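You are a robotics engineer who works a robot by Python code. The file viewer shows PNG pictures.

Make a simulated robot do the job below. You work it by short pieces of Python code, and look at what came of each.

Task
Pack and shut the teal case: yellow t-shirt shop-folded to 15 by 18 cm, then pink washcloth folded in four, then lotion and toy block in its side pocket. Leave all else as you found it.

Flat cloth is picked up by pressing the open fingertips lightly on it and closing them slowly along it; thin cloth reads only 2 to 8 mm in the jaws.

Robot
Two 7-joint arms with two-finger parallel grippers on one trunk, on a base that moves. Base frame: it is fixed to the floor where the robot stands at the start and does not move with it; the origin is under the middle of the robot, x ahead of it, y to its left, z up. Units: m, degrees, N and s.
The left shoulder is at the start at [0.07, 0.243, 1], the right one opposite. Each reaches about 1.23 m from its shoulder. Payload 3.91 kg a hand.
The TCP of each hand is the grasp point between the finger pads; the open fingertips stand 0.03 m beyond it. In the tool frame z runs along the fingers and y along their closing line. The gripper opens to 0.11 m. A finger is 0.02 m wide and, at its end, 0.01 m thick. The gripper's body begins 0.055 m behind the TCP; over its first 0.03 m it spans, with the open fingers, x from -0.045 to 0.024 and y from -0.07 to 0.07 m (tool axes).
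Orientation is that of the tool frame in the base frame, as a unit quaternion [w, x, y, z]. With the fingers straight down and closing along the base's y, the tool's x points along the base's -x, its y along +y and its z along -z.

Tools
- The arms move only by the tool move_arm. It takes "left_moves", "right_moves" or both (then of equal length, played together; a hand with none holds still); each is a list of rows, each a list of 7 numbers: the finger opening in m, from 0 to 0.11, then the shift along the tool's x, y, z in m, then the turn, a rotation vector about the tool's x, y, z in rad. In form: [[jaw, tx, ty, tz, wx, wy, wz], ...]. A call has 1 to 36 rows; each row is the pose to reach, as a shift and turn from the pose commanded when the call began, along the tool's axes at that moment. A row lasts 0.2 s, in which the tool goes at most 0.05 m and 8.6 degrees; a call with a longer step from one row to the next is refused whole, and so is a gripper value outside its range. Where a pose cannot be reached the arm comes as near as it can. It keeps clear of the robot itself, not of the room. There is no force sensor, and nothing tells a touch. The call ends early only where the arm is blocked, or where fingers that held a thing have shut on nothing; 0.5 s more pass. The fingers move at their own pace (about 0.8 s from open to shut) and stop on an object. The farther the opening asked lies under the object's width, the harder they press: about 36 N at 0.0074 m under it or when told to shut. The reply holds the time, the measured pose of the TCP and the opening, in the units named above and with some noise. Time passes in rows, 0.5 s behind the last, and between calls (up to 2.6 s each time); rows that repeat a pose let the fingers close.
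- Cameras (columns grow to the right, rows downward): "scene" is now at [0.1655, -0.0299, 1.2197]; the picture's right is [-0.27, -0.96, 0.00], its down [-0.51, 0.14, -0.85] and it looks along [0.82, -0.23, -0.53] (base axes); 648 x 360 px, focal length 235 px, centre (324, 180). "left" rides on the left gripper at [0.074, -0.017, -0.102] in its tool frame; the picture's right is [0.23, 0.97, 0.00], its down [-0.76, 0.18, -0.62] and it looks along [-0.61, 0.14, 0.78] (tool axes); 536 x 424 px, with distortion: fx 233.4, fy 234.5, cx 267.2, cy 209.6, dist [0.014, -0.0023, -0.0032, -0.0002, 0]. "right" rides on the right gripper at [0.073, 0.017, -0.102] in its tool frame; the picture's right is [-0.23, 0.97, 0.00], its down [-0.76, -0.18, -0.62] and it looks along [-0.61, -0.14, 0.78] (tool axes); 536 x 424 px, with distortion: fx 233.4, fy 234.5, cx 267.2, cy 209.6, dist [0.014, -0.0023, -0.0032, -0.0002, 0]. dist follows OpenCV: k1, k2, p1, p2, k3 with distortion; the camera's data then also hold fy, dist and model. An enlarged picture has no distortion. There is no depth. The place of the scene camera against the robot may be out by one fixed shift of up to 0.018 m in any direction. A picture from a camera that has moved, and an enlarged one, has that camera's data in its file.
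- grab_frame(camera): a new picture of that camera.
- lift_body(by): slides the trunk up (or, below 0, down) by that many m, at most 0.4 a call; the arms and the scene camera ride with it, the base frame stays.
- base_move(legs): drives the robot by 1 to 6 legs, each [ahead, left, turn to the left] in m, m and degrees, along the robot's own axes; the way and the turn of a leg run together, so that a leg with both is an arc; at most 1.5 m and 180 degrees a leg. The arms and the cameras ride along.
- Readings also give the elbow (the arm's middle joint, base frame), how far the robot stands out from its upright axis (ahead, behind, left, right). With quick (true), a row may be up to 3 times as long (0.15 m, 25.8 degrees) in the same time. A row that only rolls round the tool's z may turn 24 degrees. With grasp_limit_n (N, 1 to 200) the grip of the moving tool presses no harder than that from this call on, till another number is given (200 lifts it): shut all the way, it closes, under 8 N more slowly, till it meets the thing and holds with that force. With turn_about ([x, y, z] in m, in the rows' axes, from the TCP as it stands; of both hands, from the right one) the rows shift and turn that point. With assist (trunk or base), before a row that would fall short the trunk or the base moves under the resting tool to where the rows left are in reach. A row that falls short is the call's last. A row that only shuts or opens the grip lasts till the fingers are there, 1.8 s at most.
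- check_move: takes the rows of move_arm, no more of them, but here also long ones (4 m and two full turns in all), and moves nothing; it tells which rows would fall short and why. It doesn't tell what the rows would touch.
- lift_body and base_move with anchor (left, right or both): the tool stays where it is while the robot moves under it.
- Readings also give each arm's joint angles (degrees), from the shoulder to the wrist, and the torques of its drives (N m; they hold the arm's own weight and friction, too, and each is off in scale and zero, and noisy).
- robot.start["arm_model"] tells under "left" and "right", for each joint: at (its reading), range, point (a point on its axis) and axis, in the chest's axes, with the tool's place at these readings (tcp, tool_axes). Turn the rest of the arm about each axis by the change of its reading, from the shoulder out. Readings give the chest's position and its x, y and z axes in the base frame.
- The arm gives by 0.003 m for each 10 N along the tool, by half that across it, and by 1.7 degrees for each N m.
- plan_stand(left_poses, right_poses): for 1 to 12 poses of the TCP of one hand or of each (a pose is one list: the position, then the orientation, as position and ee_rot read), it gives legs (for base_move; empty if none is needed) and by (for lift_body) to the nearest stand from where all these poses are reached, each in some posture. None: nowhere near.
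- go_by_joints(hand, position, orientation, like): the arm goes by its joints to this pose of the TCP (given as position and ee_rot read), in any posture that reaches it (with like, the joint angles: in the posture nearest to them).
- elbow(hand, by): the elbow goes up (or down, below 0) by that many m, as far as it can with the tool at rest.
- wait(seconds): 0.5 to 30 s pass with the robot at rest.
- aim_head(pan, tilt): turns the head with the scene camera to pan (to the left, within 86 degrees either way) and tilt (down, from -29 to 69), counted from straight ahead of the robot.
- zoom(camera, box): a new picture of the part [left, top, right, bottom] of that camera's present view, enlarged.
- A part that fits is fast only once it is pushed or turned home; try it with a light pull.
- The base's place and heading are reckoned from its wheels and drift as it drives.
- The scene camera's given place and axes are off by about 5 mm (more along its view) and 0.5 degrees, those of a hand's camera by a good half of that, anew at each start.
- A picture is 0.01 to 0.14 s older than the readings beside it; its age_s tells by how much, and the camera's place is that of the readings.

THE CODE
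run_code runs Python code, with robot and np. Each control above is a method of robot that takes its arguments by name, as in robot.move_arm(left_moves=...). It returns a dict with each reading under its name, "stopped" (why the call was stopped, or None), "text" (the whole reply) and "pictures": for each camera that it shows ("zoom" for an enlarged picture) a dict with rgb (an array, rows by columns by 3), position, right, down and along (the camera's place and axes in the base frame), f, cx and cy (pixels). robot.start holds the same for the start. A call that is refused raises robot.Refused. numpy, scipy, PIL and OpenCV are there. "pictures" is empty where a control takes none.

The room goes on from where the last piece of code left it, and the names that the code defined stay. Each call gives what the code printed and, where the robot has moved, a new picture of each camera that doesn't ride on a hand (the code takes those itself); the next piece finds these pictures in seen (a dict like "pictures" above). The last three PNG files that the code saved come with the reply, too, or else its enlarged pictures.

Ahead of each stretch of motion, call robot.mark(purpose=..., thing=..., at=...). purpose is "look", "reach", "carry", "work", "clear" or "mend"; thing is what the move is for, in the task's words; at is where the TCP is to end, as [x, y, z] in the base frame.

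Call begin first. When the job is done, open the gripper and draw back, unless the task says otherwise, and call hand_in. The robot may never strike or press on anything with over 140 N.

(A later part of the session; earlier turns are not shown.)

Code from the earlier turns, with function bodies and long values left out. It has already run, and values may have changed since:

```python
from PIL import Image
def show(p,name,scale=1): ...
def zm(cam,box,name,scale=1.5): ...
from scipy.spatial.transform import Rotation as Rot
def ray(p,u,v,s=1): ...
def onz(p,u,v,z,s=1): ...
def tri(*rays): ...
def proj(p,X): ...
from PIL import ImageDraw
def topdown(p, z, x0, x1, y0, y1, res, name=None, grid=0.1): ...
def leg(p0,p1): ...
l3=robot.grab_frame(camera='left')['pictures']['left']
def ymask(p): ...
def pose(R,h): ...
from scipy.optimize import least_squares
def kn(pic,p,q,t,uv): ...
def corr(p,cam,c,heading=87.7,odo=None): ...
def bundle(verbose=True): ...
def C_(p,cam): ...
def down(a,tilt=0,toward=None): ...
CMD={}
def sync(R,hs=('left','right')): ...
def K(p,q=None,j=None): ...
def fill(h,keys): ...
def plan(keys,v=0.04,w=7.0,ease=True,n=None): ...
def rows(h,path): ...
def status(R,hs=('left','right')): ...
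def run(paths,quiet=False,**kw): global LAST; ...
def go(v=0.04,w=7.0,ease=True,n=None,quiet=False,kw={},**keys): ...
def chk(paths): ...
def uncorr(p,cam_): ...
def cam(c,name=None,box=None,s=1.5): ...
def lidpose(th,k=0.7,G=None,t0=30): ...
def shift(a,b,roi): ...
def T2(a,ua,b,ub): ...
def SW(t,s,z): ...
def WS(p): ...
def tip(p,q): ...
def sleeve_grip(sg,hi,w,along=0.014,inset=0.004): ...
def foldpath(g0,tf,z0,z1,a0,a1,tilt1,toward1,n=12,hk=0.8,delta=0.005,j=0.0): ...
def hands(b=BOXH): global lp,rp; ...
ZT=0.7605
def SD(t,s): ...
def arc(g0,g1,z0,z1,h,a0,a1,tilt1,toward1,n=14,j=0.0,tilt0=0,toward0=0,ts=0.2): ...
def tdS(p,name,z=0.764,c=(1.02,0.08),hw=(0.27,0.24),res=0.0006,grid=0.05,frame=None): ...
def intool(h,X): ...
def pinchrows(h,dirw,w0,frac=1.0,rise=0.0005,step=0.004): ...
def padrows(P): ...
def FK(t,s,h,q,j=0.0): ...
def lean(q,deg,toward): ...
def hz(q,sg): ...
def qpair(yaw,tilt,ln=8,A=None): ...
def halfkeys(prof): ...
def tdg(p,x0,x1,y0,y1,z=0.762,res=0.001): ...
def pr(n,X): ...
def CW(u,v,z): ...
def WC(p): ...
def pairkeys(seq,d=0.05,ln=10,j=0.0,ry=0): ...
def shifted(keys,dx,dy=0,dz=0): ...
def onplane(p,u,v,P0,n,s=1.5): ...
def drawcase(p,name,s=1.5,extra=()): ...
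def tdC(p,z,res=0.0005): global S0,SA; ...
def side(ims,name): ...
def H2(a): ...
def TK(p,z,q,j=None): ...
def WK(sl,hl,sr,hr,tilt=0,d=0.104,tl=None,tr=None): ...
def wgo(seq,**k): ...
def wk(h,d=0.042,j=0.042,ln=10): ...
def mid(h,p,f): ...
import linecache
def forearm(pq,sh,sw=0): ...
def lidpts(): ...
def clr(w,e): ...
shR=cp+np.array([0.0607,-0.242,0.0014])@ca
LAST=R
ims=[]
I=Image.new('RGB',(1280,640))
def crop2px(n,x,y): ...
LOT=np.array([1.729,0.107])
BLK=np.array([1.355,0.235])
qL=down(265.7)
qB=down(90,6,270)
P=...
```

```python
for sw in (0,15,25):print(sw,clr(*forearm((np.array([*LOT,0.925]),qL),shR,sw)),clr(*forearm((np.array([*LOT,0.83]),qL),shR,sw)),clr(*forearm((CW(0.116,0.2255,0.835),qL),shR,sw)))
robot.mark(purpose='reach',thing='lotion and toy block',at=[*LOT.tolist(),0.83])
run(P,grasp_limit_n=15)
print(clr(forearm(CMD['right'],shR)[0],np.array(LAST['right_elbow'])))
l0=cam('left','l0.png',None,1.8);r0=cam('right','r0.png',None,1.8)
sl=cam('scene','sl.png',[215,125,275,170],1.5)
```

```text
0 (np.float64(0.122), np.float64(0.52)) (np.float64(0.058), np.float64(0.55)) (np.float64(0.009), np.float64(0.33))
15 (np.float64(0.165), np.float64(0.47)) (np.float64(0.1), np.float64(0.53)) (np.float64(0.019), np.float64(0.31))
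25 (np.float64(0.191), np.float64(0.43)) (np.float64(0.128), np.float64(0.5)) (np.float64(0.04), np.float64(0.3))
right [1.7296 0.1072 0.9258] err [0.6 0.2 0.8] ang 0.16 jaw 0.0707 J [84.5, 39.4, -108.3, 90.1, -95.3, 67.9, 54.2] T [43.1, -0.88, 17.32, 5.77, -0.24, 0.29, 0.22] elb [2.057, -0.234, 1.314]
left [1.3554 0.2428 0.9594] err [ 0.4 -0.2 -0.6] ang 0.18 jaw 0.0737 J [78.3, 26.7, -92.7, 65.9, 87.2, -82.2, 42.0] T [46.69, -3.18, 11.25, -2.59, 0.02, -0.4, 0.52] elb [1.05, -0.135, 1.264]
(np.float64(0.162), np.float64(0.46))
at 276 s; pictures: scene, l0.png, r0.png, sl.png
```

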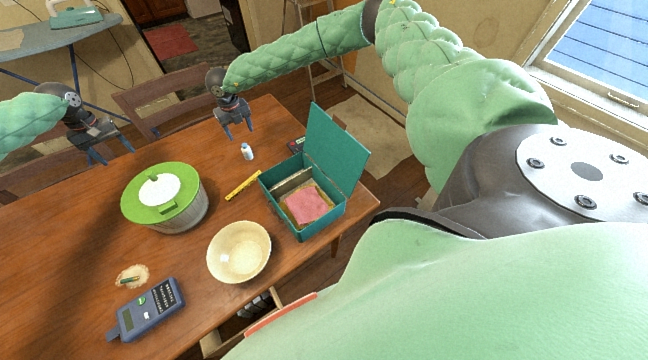

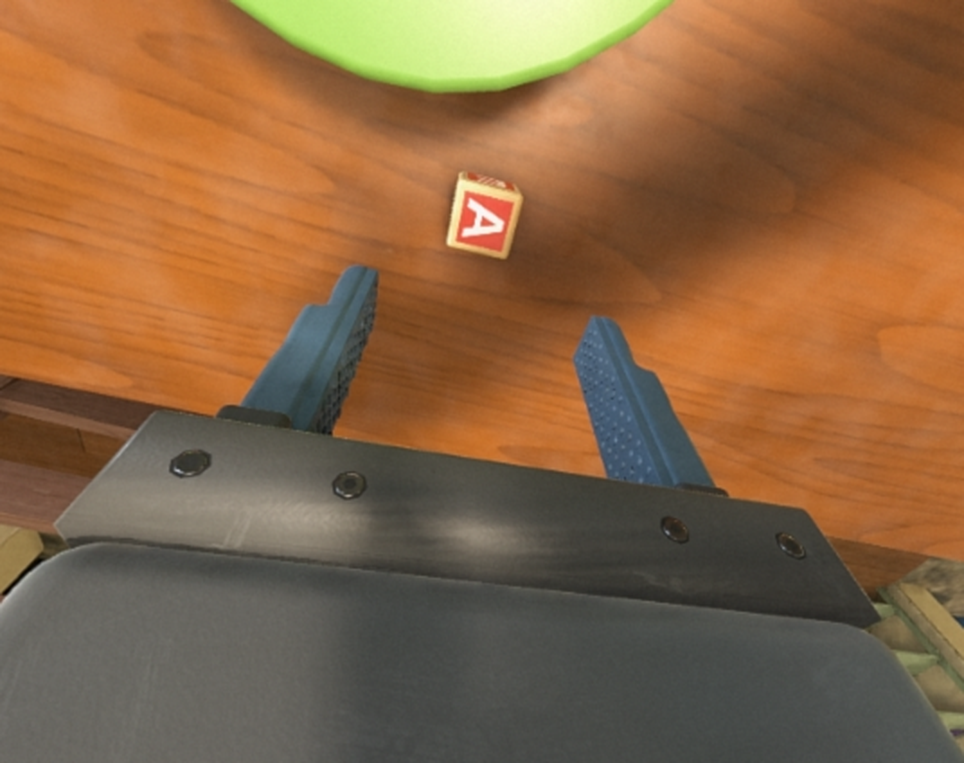

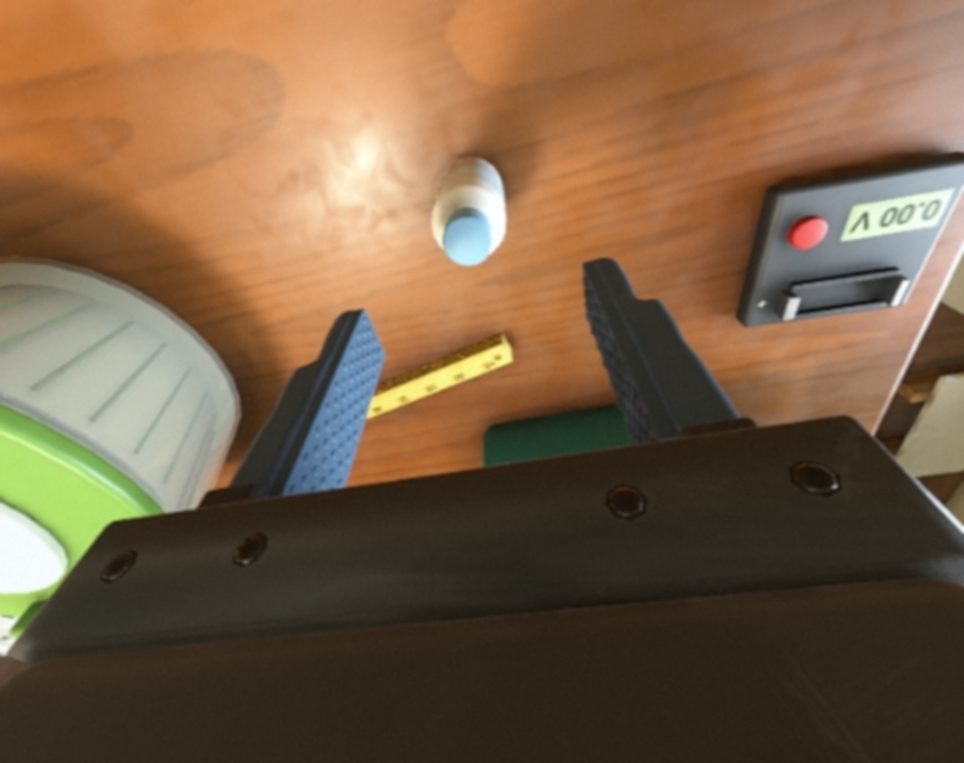

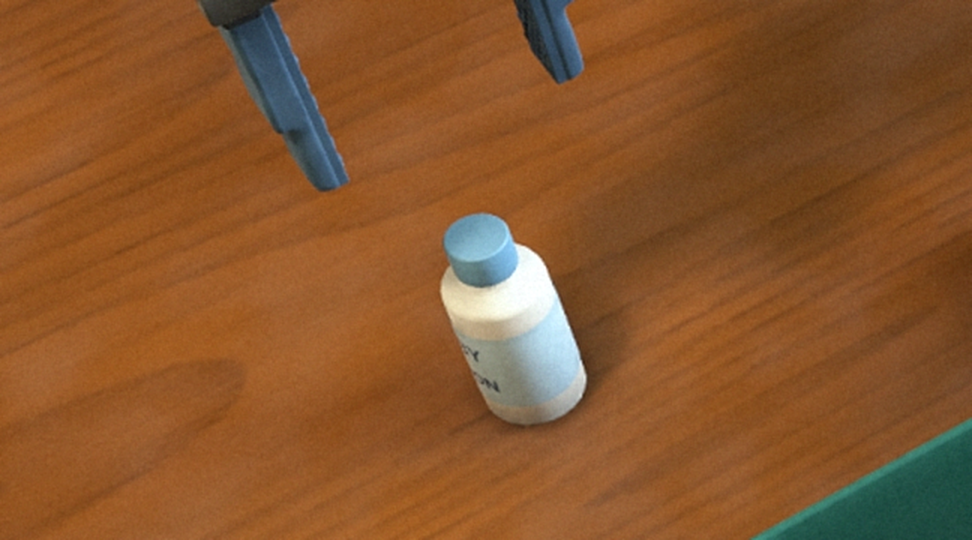

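```python
X,e=tri(ray(r0,466,240,1.8),ray(sl,478,237,1.5));print('cap',X,e, onz(r0,466,240,0.839,1.8))
lz=cam('left','lz.png',[230,80,310,160],1.6)
for u in (0.042,0.116):
    print(u,[(sw,clr(*forearm((CW(u,0.2255,0.8355),qL),shR,sw))[0]) for sw in (15,20,25,30,35,40,45,50)])
for sw in (10,15,20):print(sw,forearm(CMD['right'],shR,sw)[1])
pk=cam('scene','pk.png',[250,140,340,215],1.5);drawcase(pk,'pk.png',1.5)
```

```text
cap [1.7297 0.1071 0.8337] [0.0052, 0.0052] [1.7255 0.1104 0.839 ]
0.042 [(15, np.float64(0.053)), (20, np.float64(0.067)), (25, np.float64(0.081)), (30, np.float64(0.095)), (35, np.float64(0.109)), (40, np.float64(0.123)), (45, np.float64(0.136)), (50, np.float64(0.148))]
0.116 [(15, np.float64(0.019)), (20, np.float64(0.03)), (25, np.float64(0.041)), (30, np.float64(0.051)), (35, np.float64(0.062)), (40, np.float64(0.072)), (45, np.float64(0.081)), (50, np.float64(0.087))]
10 [ 2.0566 -0.2318  1.2879]
15 [ 2.0503 -0.2229  1.3149]
20 [ 2.0416 -0.2141  1.3413]
at 276 s; pictures: lz.png, pk.png
```

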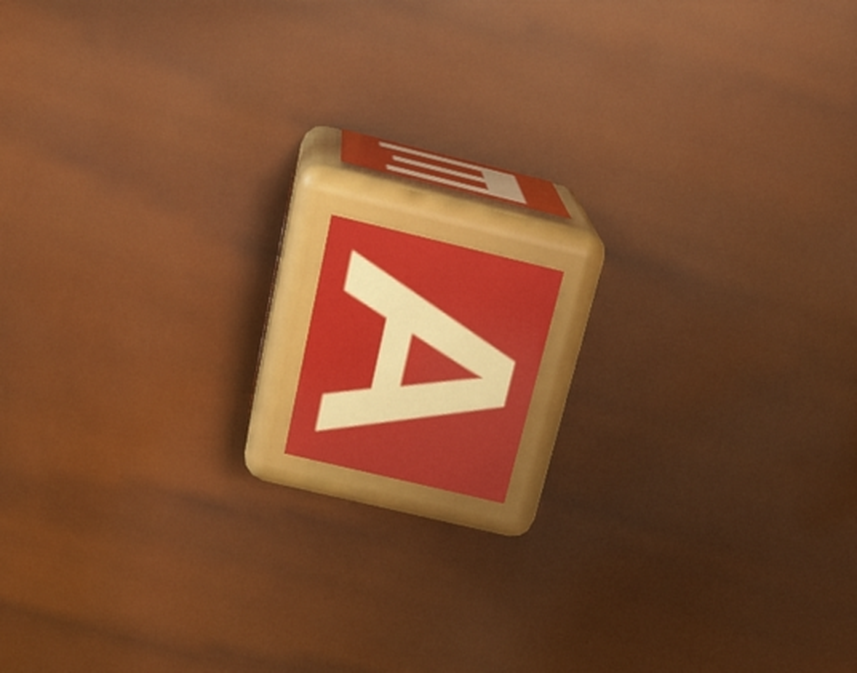

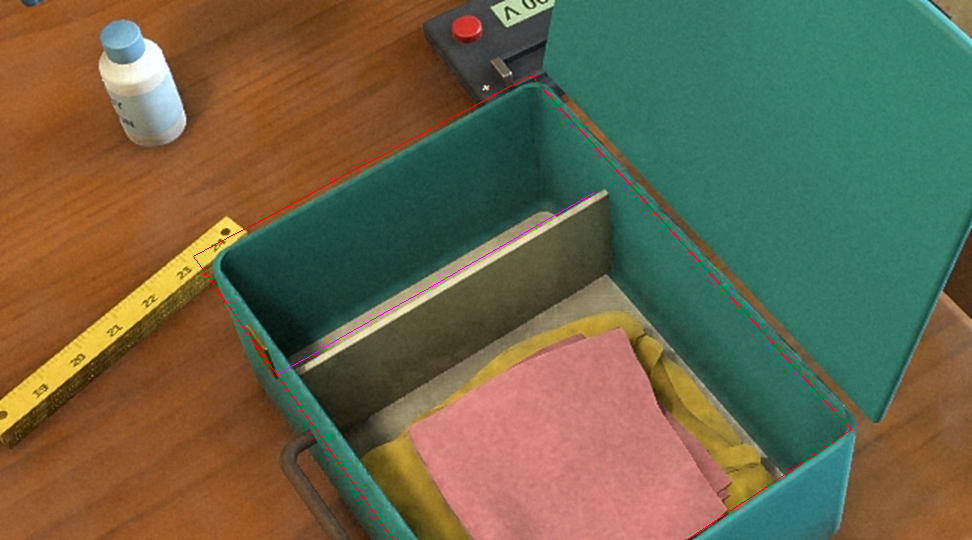

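```python
c=np.array([onz(lz,*p,0.8005,1.6) for p in ((331,215),(564,271),(504,502),(285,453))]);print(c.round(4),c.mean(0))
d1=(c[0]-c[1]+c[3]-c[2]);d2=(c[2]-c[1]+c[3]-c[0]);print(np.degrees(np.arctan2(d1[1],d1[0])),np.degrees(np.arctan2(d2[1],d2[0])))
print('bottom near edge',onz(lz,342,128,0.7655,1.6),onz(lz,555,183,0.7655,1.6))
print('outer',[onz(lz,*p,0.799,1.6).round(4) for p in ((272,320),(570,390),(390,510))])
print('spinner edge',[onz(l0,*p,0.878,1.8).round(3) for p in ((232,0),(340,72),(450,93),(560,72),(670,0))])
rz=cam('right','rz.png',[220,75,300,160],1.6)
```

```text
[[1.3669 0.2208 0.8005]
 [1.3372 0.2208 0.8005]
 [1.3374 0.2503 0.8005]
 [1.367  0.2503 0.8005]] [1.3521 0.2355 0.8005]
-0.02253330769590928 89.76957753576707
bottom near edge [1.3669 0.2152 0.7655] [1.3368 0.2155 0.7655]
outer [array([1.3717, 0.2347, 0.799 ]), array([1.3325, 0.2348, 0.799 ]), array([1.3518, 0.255 , 0.799 ])]
spinner edge [array([1.456, 0.17 , 0.878]), array([1.42 , 0.181, 0.878]), array([1.381, 0.178, 0.878]), array([1.343, 0.163, 0.878]), array([1.313, 0.137, 0.878])]
at 276 s; pictures: rz.png
```

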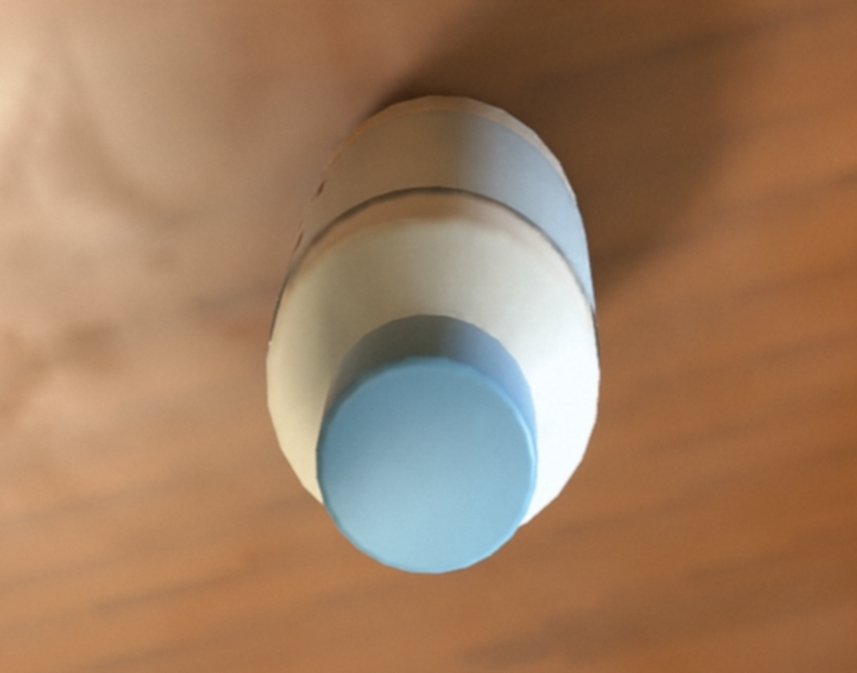

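```python
b=np.array([onz(rz,*p,0.762,1.6) for p in ((375,115),(440,96),(500,108),(560,162))]);print(b.round(4))
f=least_squares(lambda c:np.linalg.norm(b[:,:2]-c,axis=1)-0.0173,LOT);print('base centre',f.x,f.fun)
print('cap',onz(rz,427,466,0.839,1.6),onz(rz,427,466,0.836,1.6))
capc=onz(rz,427,466,0.838,1.6)[:2]
LOT=(capc+f.x)/2;BLK=np.array([1.352,0.2353]);print(LOT)
assert np.linalg.norm(capc-f.x)<0.004
pB=tip([*BLK,0.7835],qB);print(pB)
P=plan(dict(right=[K([*LOT,0.88],qL,0.06),K([*LOT,0.829],qL,0.06)],left=[K(pB+[0,0.006,0.055],qB,0.062),K(pB,qB,0.062)]),v=[0.03,0.018])
chk(P)
```

```text
[[1.723  0.1266 0.762 ]
 [1.7314 0.1263 0.762 ]
 [1.7381 0.1228 0.762 ]
 [1.7436 0.1146 0.762 ]]
base centre [1.7269 0.1097] [ 0.0001 -0.0001 -0.      0.0001]
cap [1.7261 0.1095 0.839 ] [1.7257 0.1084 0.836 ]
[1.7265 0.1094]
[1.352  0.2384 0.8133]
8 rows: every row is in reach
at 276 s; pictures: scene
```

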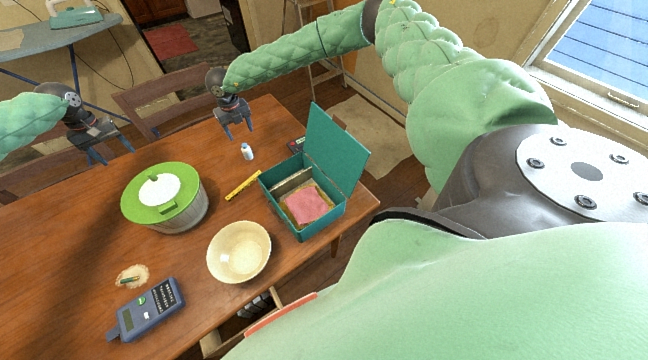

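```python
run(P,quiet=True)
run({h:[(CMD[h][0],CMD[h][1],0.0)] for h in CMD},grasp_limit_n=15)
l0=cam('left','l0.png',None,1.6);r0=cam('right','r0.png',None,1.6)
```

```text
left [1.3574 0.2413 0.8286] err [ 5.4  2.9 15.3] ang 1.92 jaw 0.0356 J [70.2, 22.4, -93.0, 55.8, 84.8, -73.7, 36.5] T [19.9, 4.83, -5.75, -9.08, -2.36, -2.29, 0.68] elb [1.087, -0.143, 1.193]
right [1.728  0.1092 0.8303] err [ 1.5 -0.2  1.3] ang 0.34 jaw 0.0346 J [78.6, 35.5, -110.5, 82.8, -97.0, 61.7, 52.3] T [43.98, 0.93, 16.06, 6.35, -0.34, 0.14, 0.27] elb [2.028, -0.221, 1.265]
at 281 s; pictures: scene, l0.png, r0.png
```

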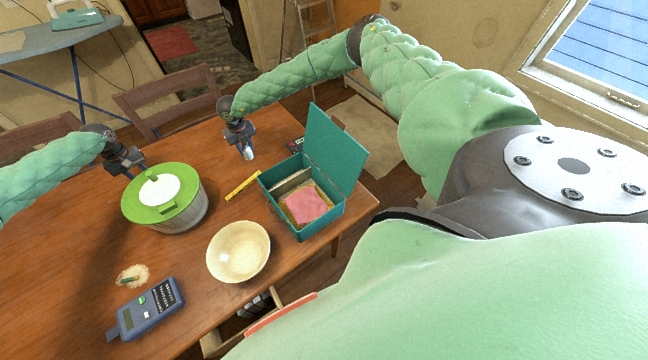

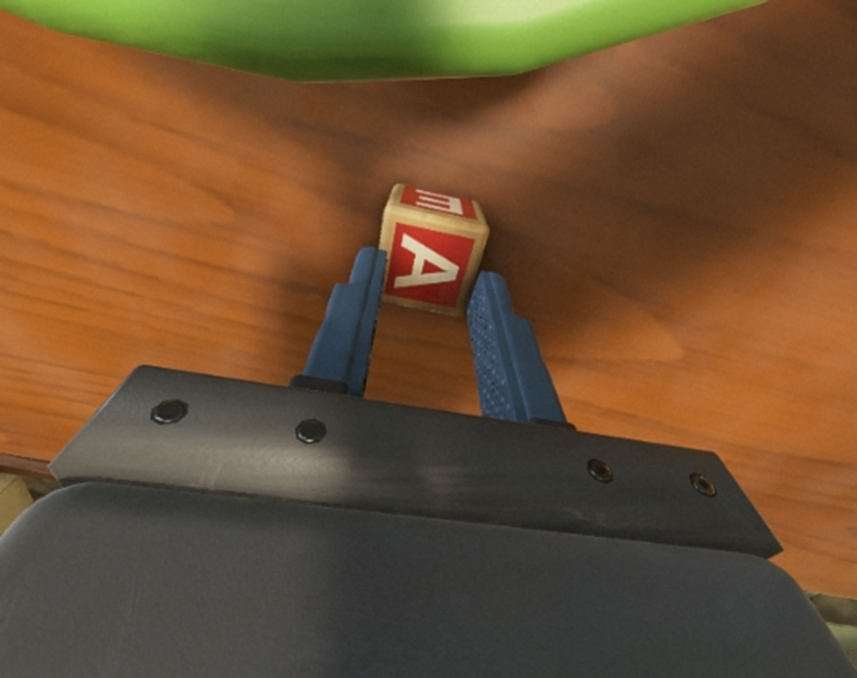

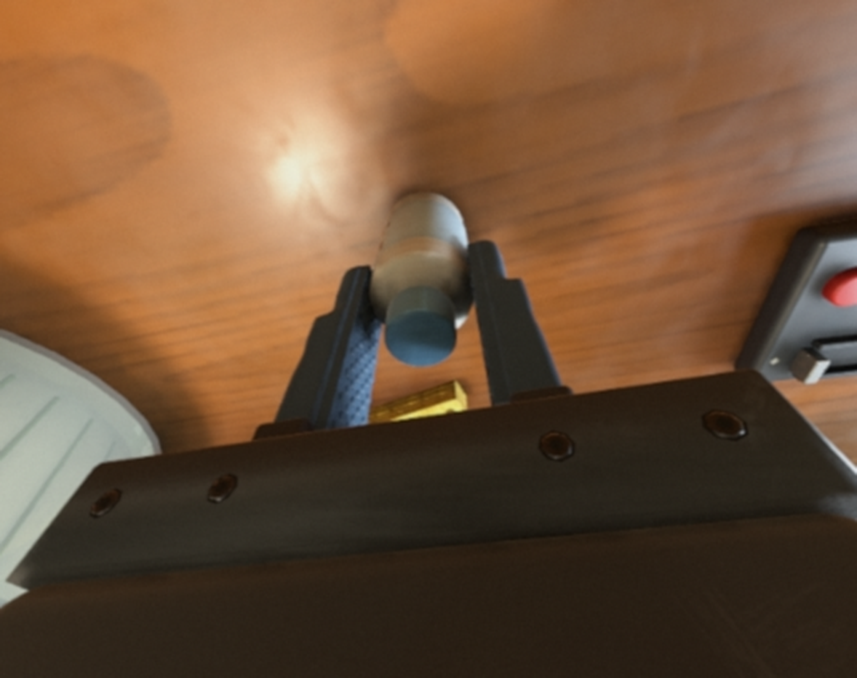

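```python
sb=cam('scene','sb.png',[90,130,215,235],1.5)
sb2=cam('scene','sb2.png',[100,145,160,185],1.5)
print(l0['position'])
```

```text
[1.3716 0.1766 0.9347]
at 281 s; pictures: sb.png, sb2.png
```

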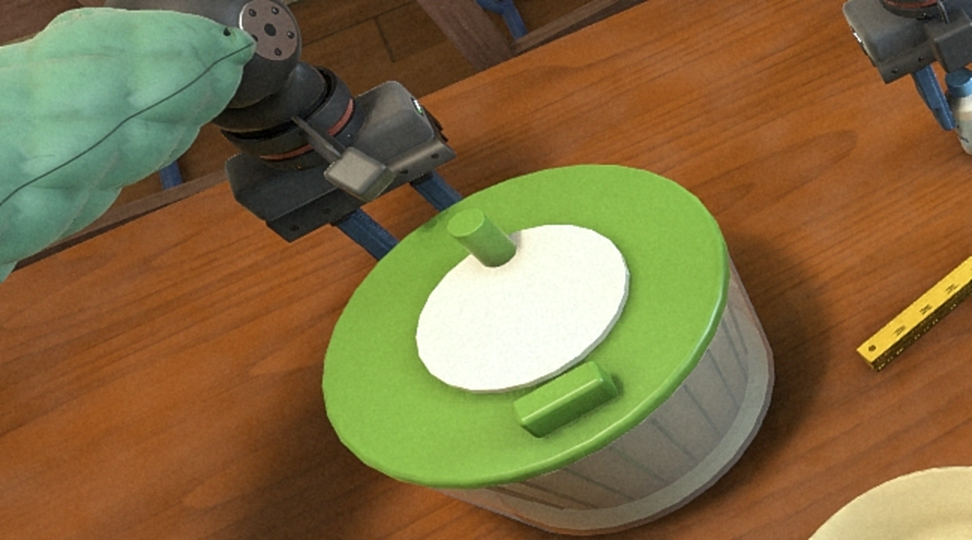

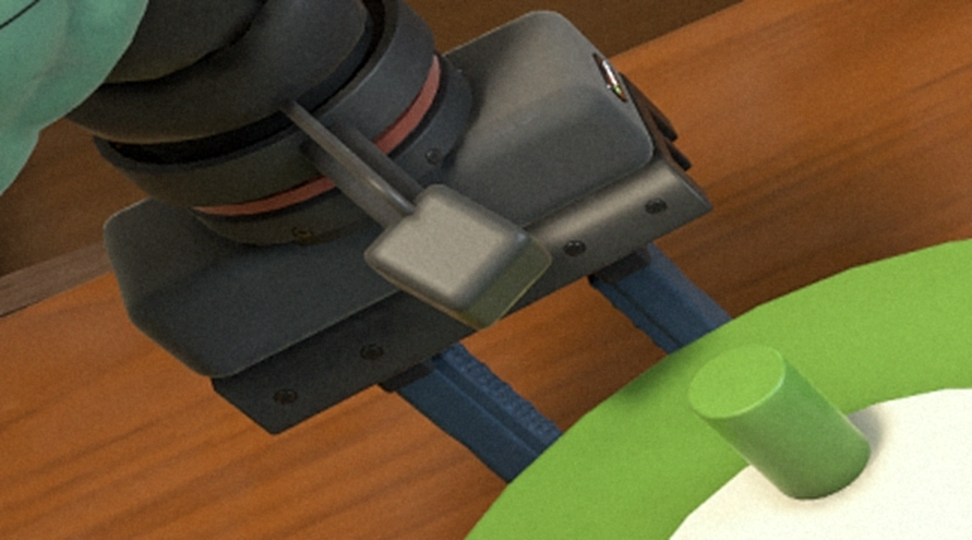

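```python
print(LAST['text'][:900])
def fk(h,Jd,R):
    am=robot.start['arm_model'][h];P_=np.array(am['point']);A_=np.array(am['axis']);tcp=np.array(am['tcp'])
    d=np.radians(np.array(Jd)-np.array(am['at']))
    for i in range(7):
        r=Rot.from_rotvec(A_[i]/np.linalg.norm(A_[i])*d[i])
        for k in range(i+1,7):P_[k]=P_[i]+r.apply(P_[k]-P_[i]);A_[k]=r.apply(A_[k])
        tcp=P_[i]+r.apply(tcp-P_[i])
    cp=np.array(R['chest position']);ca=np.array(R['chest axes'])
    return cp+P_@ca,A_@ca,cp+tcp@ca
Pj,Aj,t_=fk('left',LAST['left_joint angles'],LAST);print(t_,Pj.round(3))
dT=np.array([46.5,-3.0,11.0,-2.0,0.0,-0.4,0.52])-np.array(LAST['left_joint torques'])
Jm=np.array([np.r_[np.cross(Aj[i],t_-Pj[i]),Aj[i]] for i in range(7)])
wt=np.array([1/3,1/2,1/2,1/2,1/.2,1/.2,1/.1])
w=np.linalg.lstsq(Jm*wt[:,None],dT*wt,rcond=None)[0];print('wrench at TCP',w.round(2),(Jm@w-dT).round(2))
p,q=pose(LAST,'left');print('rot err',np.degrees((q*CMD['left'][1].inv()).as_rotvec()).round(2))
lz=cam('left','lz.png',[205,100,335,215],1.7)
```

```text
time: 280.9
left_position: [1.3574, 0.2413, 0.8286]
left_ee_rot: [-0.021, -0.704, 0.708, -0.041]
left_opening: 0.0356
left_joint angles: [70.2, 22.4, -93.0, 55.8, 84.8, -73.7, 36.5]
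left_joint torques: [19.9, 4.83, -5.75, -9.08, -2.36, -2.29, 0.68]
left_elbow: [1.087, -0.143, 1.193]
right_position: [1.728, 0.1092, 0.8303]
right_ee_rot: [-0.002, 0.733, 0.681, -0.002]
right_opening: 0.0346
right_joint angles: [78.6, 35.5, -110.5, 82.8, -97.0, 61.7, 52.3]
right_joint torques: [43.98, 0.93, 16.06, 6.35, -0.34, 0.14, 0.27]
right_elbow: [2.028, -0.221, 1.265]
left joints allow a turn about the tool's z of: [200.0, -140.0]
right joints allow a turn about the tool's z of: [120.0, -220.0]
trunk travel left (down, up): [-0.814, 0.126]
robot x, y, heading: [1.4745, -0.7159, 87.3]
stands out: [1.03, 0.27, 0.5, 0.63]
chest position: [1.4787, -0.7035, 1.368]
chest axes: [[0.0468, 0.9989, -0.0082], [-0
[1.3571 0.2367 0.8373] [[ 1.325 -0.636  1.369]
 [ 1.239 -0.631  1.369]
 [ 1.184 -0.488  1.319]
 [ 1.09  -0.141  1.194]
 [ 1.153 -0.001  1.136]
 [ 1.351  0.252  1.027]
 [ 1.353  0.247  0.972]]
wrench at TCP [ 5.83 -5.35 33.19  1.53 -1.86  0.03] [ 1.29 -0.03 -1.27 -0.    0.01  0.01  0.  ]
rot err [ 0.97 -1.64 -0.24]
at 281 s; pictures: lz.png
```

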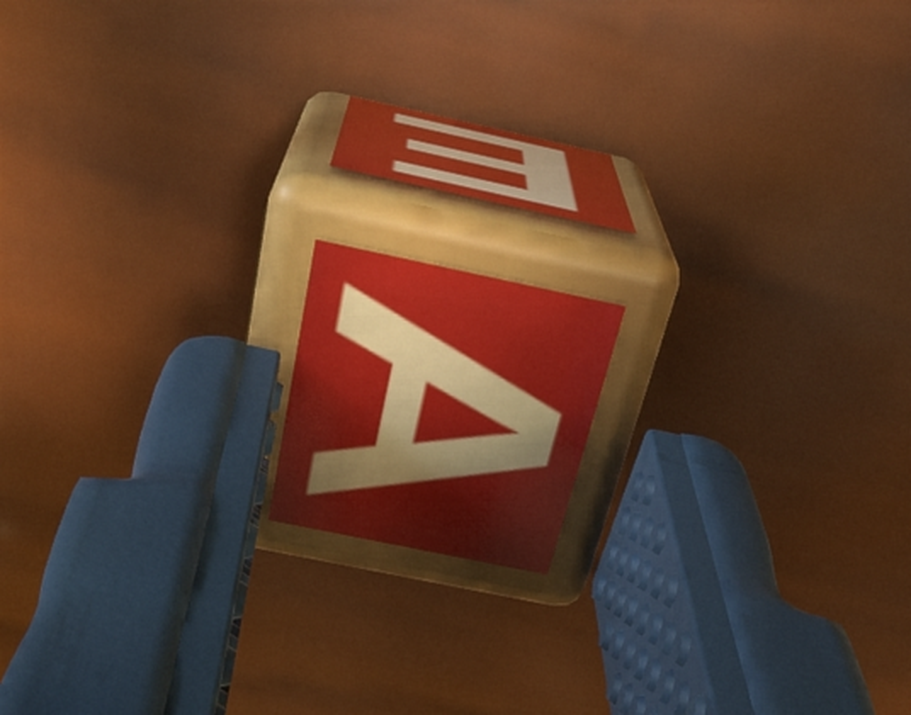

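```python
for zt in (0.798,0.8005):
    c=np.array([onz(lz,*p,zt,1.7) for p in ((316,240),(625,307),(549,572),(272,523))]);print(c.round(4),c.mean(0))
print('bottom',onz(lz,350,96,0.7655,1.7),onz(lz,611,155,0.7655,1.7))
p,q=pose(LAST,'left')
for sy in (-1,1):
    for sx in (-1,1):
        X=p+q.apply([sx*0.01,sy*0.0178,0.03]);print(X.round(4),((proj(lz,X[None])[0]+.5)*1.7).round())
for zt in (0.875,0.885):print('rim',[onz(l0,*p_,zt,1.6).round(3) for p_ in ((0,14),(290,81),(520,75),(765,0))])
print([round(r[2],4) for r in P['left']],[r[0].round(4) for r in P['left']])
l1_=cam('left','l1.png',None,1.8)
```

```text
[[1.3754 0.2184 0.798 ]
 [1.3456 0.2181 0.798 ]
 [1.3452 0.2474 0.798 ]
 [1.3747 0.2483 0.798 ]] [1.3602 0.2331 0.798 ]
[[1.3753 0.2176 0.8005]
 [1.3461 0.2174 0.8005]
 [1.3457 0.2462 0.8005]
 [1.3746 0.247  0.8005]] [1.3604 0.232  0.8005]
bottom [1.3754 0.2121 0.7655] [1.3459 0.2117 0.7655]
[1.3761 0.2486 0.7984] [259. 524.]
[1.376  0.2286 0.8001] [290. 350.]
[1.3405 0.2487 0.7973] [589. 588.]
[1.3404 0.2288 0.7991] [647. 425.]
rim [array([1.425, 0.181, 0.875]), array([1.39 , 0.18 , 0.875]), array([1.361, 0.173, 0.875]), array([1.335, 0.16 , 0.875])]
rim [array([1.416, 0.181, 0.885]), array([1.387, 0.179, 0.885]), array([1.363, 0.173, 0.885]), array([1.341, 0.163, 0.885])]
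[0.073, 0.0691, 0.0651, 0.062, 0.062, 0.062, 0.062, 0.062] [array([1.3543, 0.2436, 0.9436]), array([1.3531, 0.2442, 0.9131]), array([1.3522, 0.2444, 0.8864]), array([1.352 , 0.2444, 0.864 ]), array([1.352 , 0.2434, 0.8446]), array([1.352 , 0.2414, 0.8278]), array([1.352 , 0.2394, 0.8174]), array([1.352 , 0.2384, 0.8133])]
at 281 s; pictures: l1.png
```

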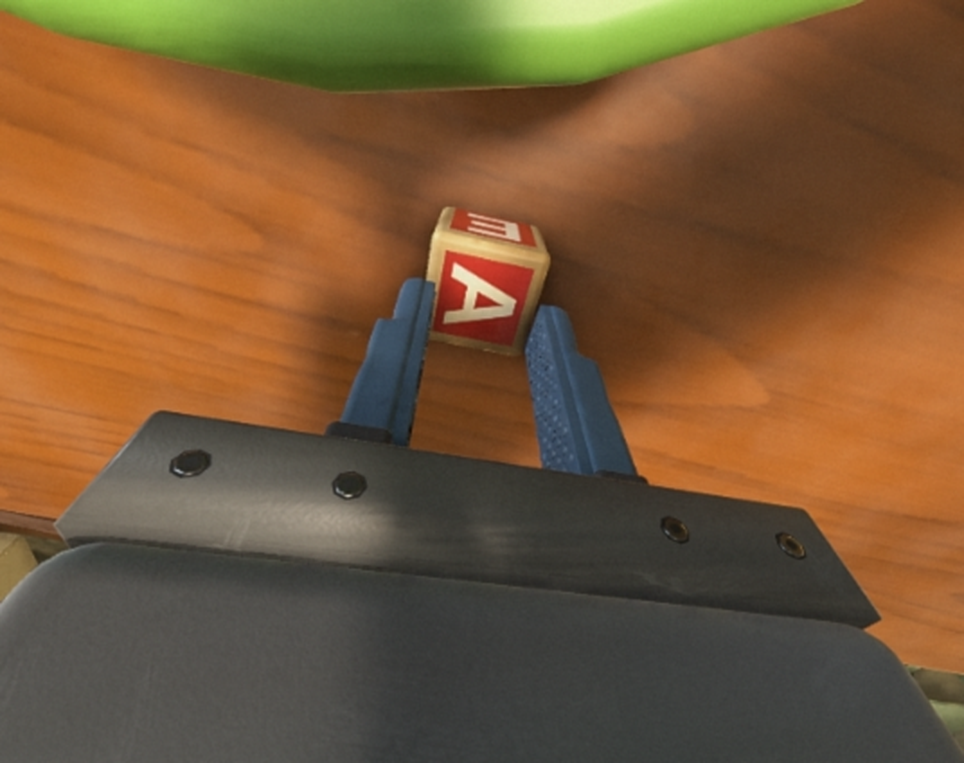

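```python
robot.mark(purpose='mend',thing='toy block',at=[1.359,0.236,0.813])
p0=CMD['left'][0]
run(dict(left=[(p0+[0.003,0.001,0.012],qB,0.045),(p0+[0.006,0.001,0.023],qB,0.065),(p0+[0.007,0.001,0.026],qB,0.075)]))
lz=cam('left','lz.png',[185,90,355,225],1.7)
```

```text
left [1.3603 0.2393 0.8393] err [ 1.3 -0.1 -0. ] ang 0.14 jaw 0.0753 J [71.1, 22.6, -93.2, 57.6, 83.9, -76.0, 38.8] T [47.01, -2.33, 9.17, -2.19, 0.14, -0.55, 0.52] elb [1.086, -0.141, 1.201]
at 282 s; pictures: scene, lz.png
```

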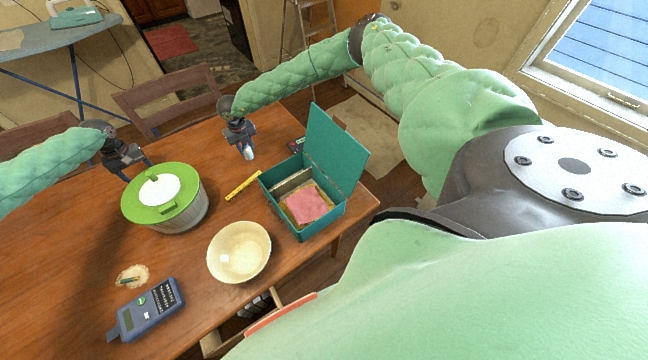

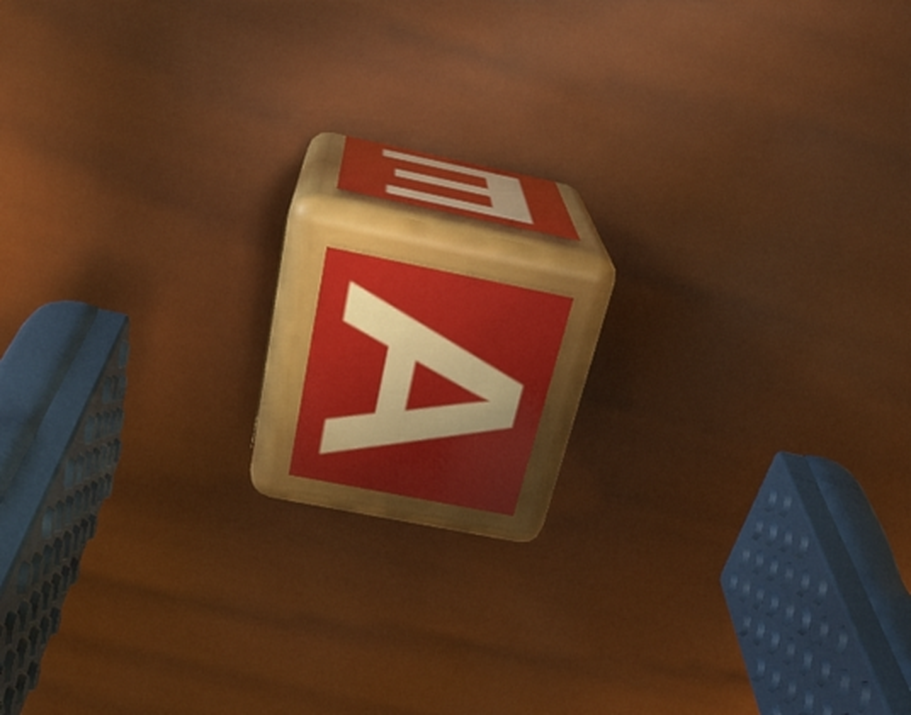

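```python
c=np.array([onz(lz,*p,0.7995,1.7) for p in ((327,247),(573,298),(514,515),(289,474))]);print(c.round(4),c.mean(0))
BLK=c.mean(0)[:2]
pB=tip([BLK[0]-0.001,BLK[1]+0.001,0.7835],qB);print(pB)
p0=CMD['left'][0]
run(dict(left=[(p0*0.5+pB*0.5+[0,0,0.005],qB,0.075),(pB+[0,0,0.0095],qB,0.075)]))
```

```text
[[1.3786 0.2178 0.7995]
 [1.3491 0.2173 0.7995]
 [1.3485 0.2468 0.7995]
 [1.3782 0.2473 0.7995]] [1.3636 0.2323 0.7995]
[1.3626 0.2364 0.8133]
left [1.363  0.2366 0.8232] err [0.4 0.2 0.4] ang 0.2 jaw 0.0753 J [70.1, 22.0, -93.2, 56.6, 83.4, -75.2, 38.6] T [46.46, -2.41, 9.05, -1.23, 0.0, -0.27, 0.53] elb [1.091, -0.142, 1.191]
at 283 s; pictures: scene
```

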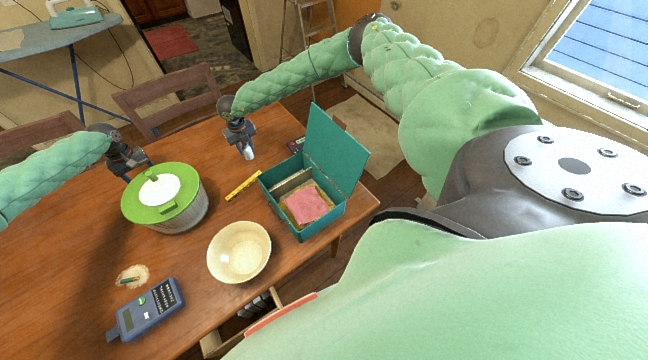

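```python
robot.mark(purpose='reach',thing='toy block',at=pB.tolist())
run(dict(left=[(pB+[0,0,0.004],qB,0.07),(pB,qB,0.064),(pB,qB,0.064),(pB,qB,0.0)]),grasp_limit_n=15)
lz=cam('left','lz.png',[185,90,355,235],1.7)
rz=cam('right','rz.png',[195,100,335,240],1.7)
GB=pose(LAST,'left');GL=pose(LAST,'right')
```

```text
left [1.3636 0.237  0.8132] err [ 1.   0.6 -0.1] ang 0.3 jaw 0.0394 J [70.0, 21.3, -94.1, 55.2, 84.2, -74.5, 37.9] T [46.2, -2.55, 8.4, -2.56, 0.1, -0.44, 0.49] elb [1.098, -0.141, 1.189]
at 285 s; pictures: scene, lz.png, rz.png
```

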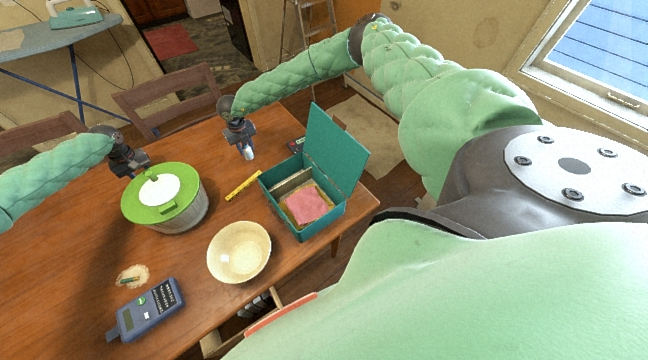

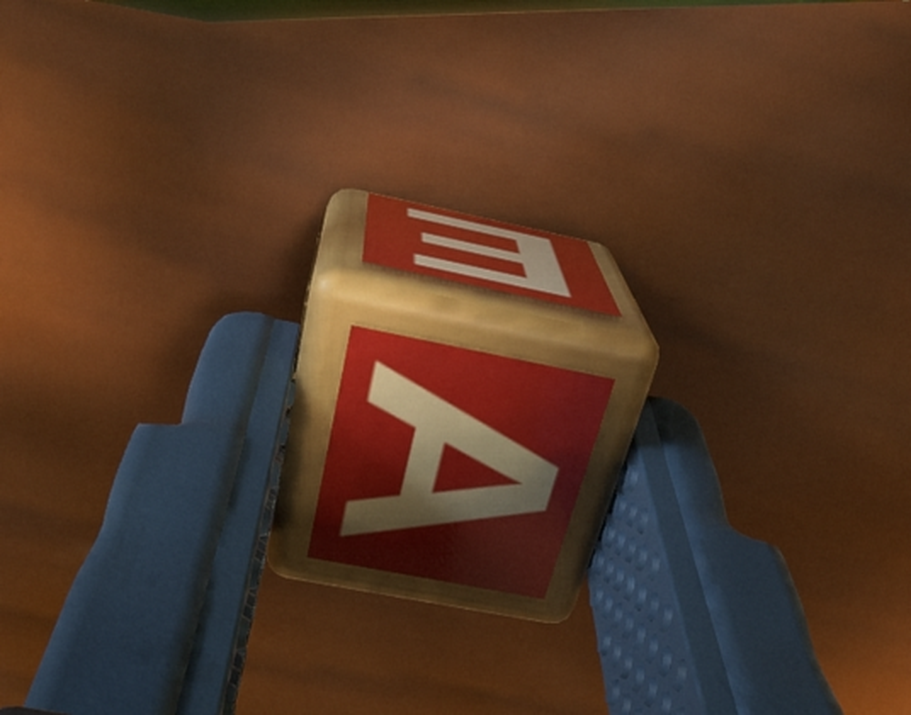

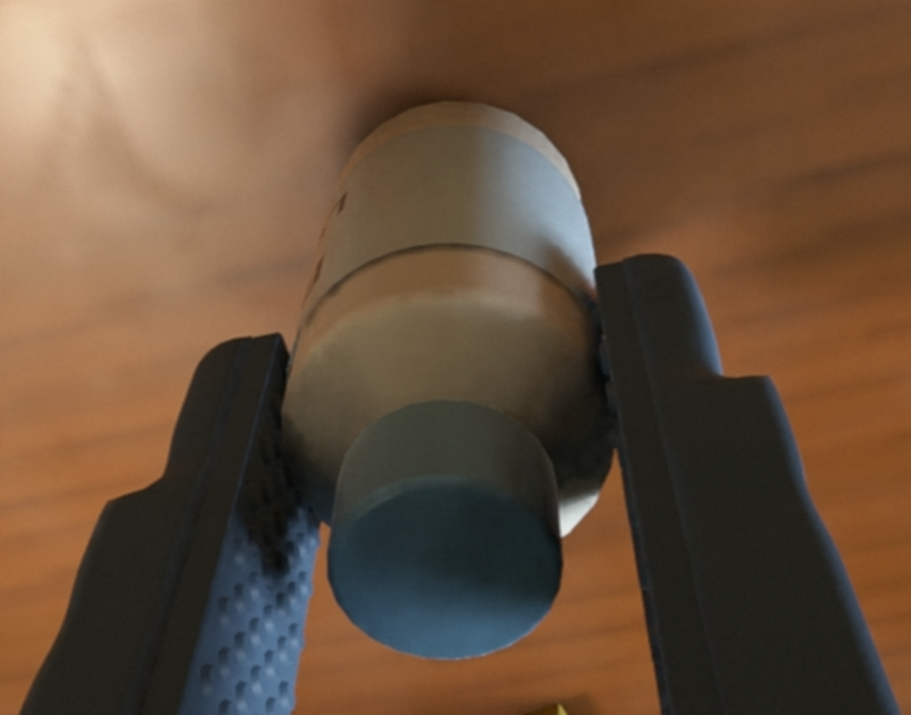

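```python
c=np.array([onz(lz,*p,0.7995,1.7) for p in ((351,326),(615,379),(546,599),(308,557))]);print(c.round(4),c.mean(0))
d1=(c[0]-c[1]+c[3]-c[2]);print('yaw',np.degrees(np.arctan2(d1[1],d1[0])))
BT=GB[1].inv().apply(np.array([*c.mean(0)[:2],ZT])-GB[0]);print('block base in tool',BT)
cp_=onz(rz,445,568,0.839,1.7);print('cap',cp_);LT=GL[1].inv().apply(np.array([*cp_[:2],ZT])-GL[0]);print('lotion base in tool',LT)
VP=0.2255;pl=CW(0.044,VP,0.955)
robot.mark(purpose='carry',thing='lotion',at=CW(0.044,VP,0.836).tolist())
pb=CMD['left'][0]
P=plan(dict(right=[K([*LOT,0.87]),K([1.727,0.085,0.935]),K([1.728,-0.02,0.975]),K(pl)],
            left=[K(pb+[0,0.004,0.05]),K(pb+[0.01,0.005,0.16]),K([1.42,0.16,1.055]),K([1.50,0.04,1.06])]),v=[0.022,0.04,0.042,0.04])
r_=chk(P);assert 'every row' in r_['text']
run(P)
w_,_=forearm(CMD['right'],shR);print(clr(w_,np.array(LAST['right_elbow'])),[(sw,forearm(CMD['right'],shR,sw)[1].round(3)) for sw in (10,20)])
r0=cam('right');drawcase(r0,'r0.png',2,extra=[[CW(-.004,.254,.766),CW(.1845,.254,.766)],[CW(-.004,.197,.766),CW(.1845,.197,.766)]])
l0=cam('left','l0.png',None,1.6)
```

```text
[[1.3785 0.2177 0.7995]
 [1.3489 0.2174 0.7995]
 [1.3485 0.2469 0.7995]
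 [1.3782 0.2471 0.7995]] [1.3635 0.2323 0.7995]
yaw 0.5797916996637925
block base in tool [-0.001   0.      0.0529]
cap [1.7279 0.1102 0.839 ]
lotion base in tool [0.0005 0.0004 0.0697]
14 rows: every row is in reach
right [ 1.7303 -0.1132  0.9555] err [ 0.8 -0.1  0.5] ang 0.18 jaw 0.0346 J [87.0, 53.1, -112.9, 121.6, -106.2, 69.7, 73.5] T [31.87, -0.96, 15.97, 8.8, -0.13, 0.42, 0.24] elb [2.149, -0.325, 1.335]
left [1.5013 0.0397 1.0597] err [ 1.3 -0.3 -0.3] ang 0.18 jaw 0.0392 J [82.0, 28.5, -91.5, 98.3, 87.5, -87.3, 72.6] T [39.45, -3.39, 13.46, -1.49, 0.14, -0.58, 0.53] elb [1.034, -0.135, 1.299]
(np.float64(0.136), np.float64(0.34)) [(10, array([ 2.153, -0.325,  1.312])), (20, array([ 2.134, -0.297,  1.379]))]
at 288 s; pictures: scene, r0.png, l0.png
```

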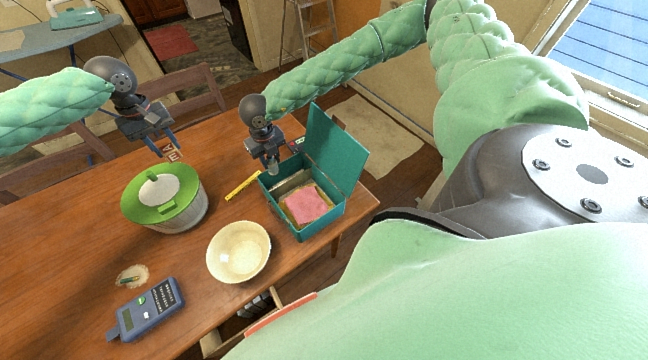

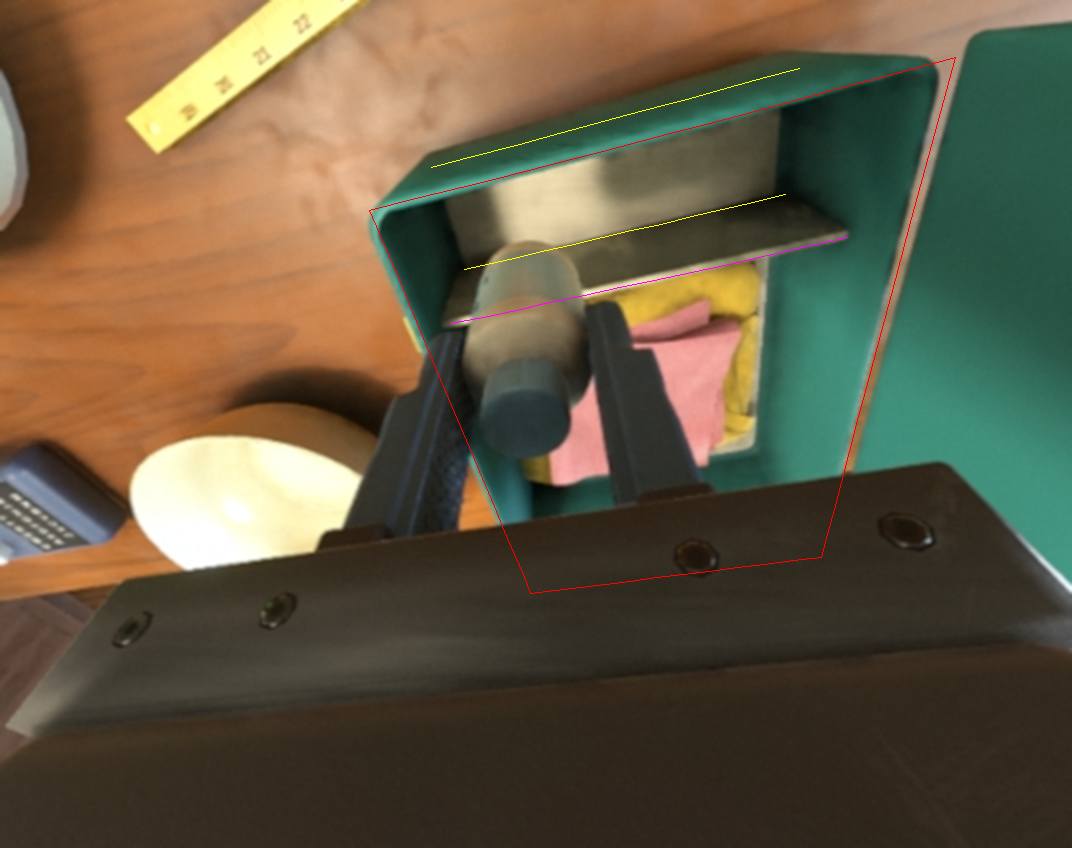

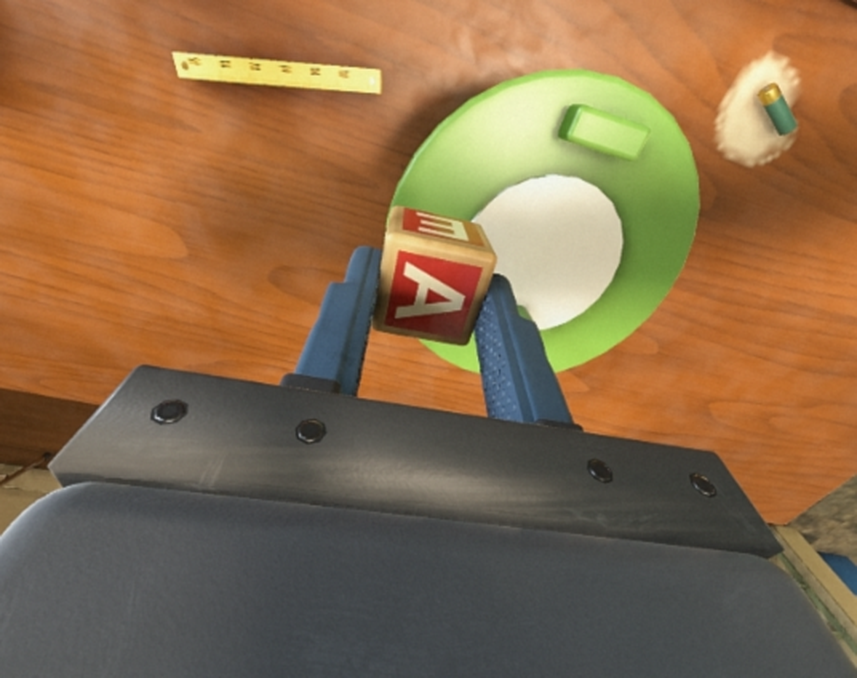

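```python
rz=cam('right','rz.png',[170,10,490,200],1.9)
```

```text
at 288 s; pictures: rz.png
```

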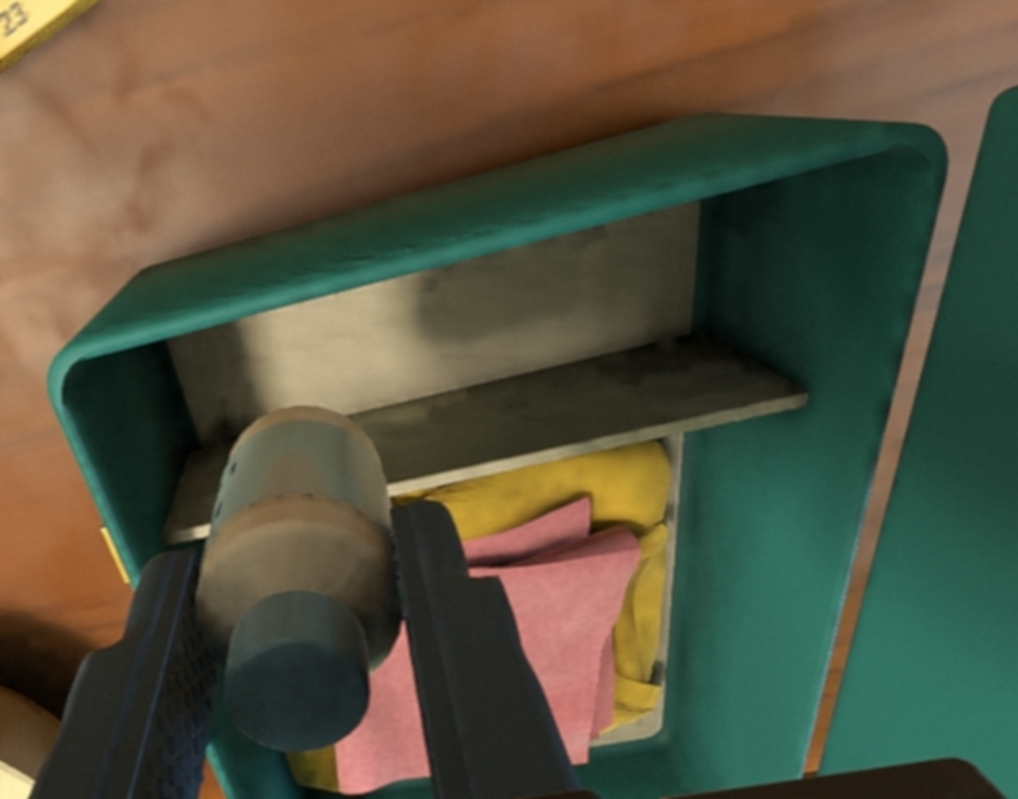

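```python
f=lambda pts,z:[WC(onz(rz,*p,z,1.9))[:2].round(4) for p in pts]
print('far rim inner',f(((110,352),(400,276),(700,199),(870,155)),0.8635))
print('front rim inner',f(((66,402),(110,490),(135,548)),0.8635),'outer',f(((49,395),(100,510)),0.8635))
print('back rim inner',f(((928,190),(880,400),(820,680)),0.8635))
print('divider top far/near',f(((168,535),(800,394),(168,543),(805,404)),0.833))
for z in (0.764,0.767,0.77):print(z,'floor',f(((200,447),(692,333),(166,341),(700,202),(400,403)),z))
print('outer bottom far',f(((140,272),(400,196),(700,116)),ZT))
```

```text
far rim inner [array([0.0058, 0.2573]), array([0.0743, 0.258 ]), array([0.1376, 0.2582]), array([0.1706, 0.2585])]
front rim inner [array([-0.009,  0.249]), array([-0.0073,  0.2254]), array([-0.007,  0.208])] outer [array([-0.0123,  0.2514]), array([-0.012 ,  0.2207])]
back rim inner [array([0.1837, 0.2494]), array([0.1843, 0.2056]), array([0.1866, 0.1167])]
divider top far/near [array([-0.0064,  0.1961]), array([0.1819, 0.198 ]), array([-0.0073,  0.1935]), array([0.1838, 0.1948])]
0.764 floor [array([-0.0034,  0.1981]), array([0.1791, 0.1986]), array([-0.0033,  0.2373]), array([0.1782, 0.2388]), array([0.0747, 0.1975])]
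0.767 floor [array([-0.0027,  0.1991]), array([0.1779, 0.1996]), array([-0.0026,  0.2379]), array([0.1769, 0.2394]), array([0.0746, 0.1985])]
0.77 floor [array([-0.002 ,  0.2001]), array([0.1766, 0.2006]), array([-0.0019,  0.2385]), array([0.1757, 0.24  ]), array([0.0744, 0.1995])]
outer bottom far [array([-0.0053,  0.2594]), array([0.0846, 0.2614]), array([0.1775, 0.2614])]
at 288 s; pictures: none, as the robot has not moved
```

```python
VP=0.2277
R=robot.elbow(hand='right',by=0.05);LAST=R
pl=CW(0.0395,VP,0.8352)
P=plan(dict(right=[K(pl+[0,0,0.10]),K(pl+[0,0,0.02]),K(pl)]),v=[0.016,0.018,0.008])
r_=chk(P);assert 'every row' in r_['text']
run(P)
print(clr(forearm(CMD['right'],shR)[0],np.array(LAST['right_elbow'])))
r0=cam('right','r0.png',None,1.6);pk=cam('scene','pk.png',[245,120,345,215],1.5)
```

```text
10 rows: every row is in reach
right [ 1.7262 -0.1098  0.8359] err [1.  0.7 0.7] ang 0.16 jaw 0.0346 J [86.0, 45.7, -125.5, 113.8, -111.4, 56.8, 77.3] T [35.01, -0.81, 14.78, 9.62, -0.32, 0.33, 0.28] elb [2.105, -0.277, 1.318]
(np.float64(0.077), np.float64(0.42))
at 292 s; pictures: scene, r0.png, pk.png
```

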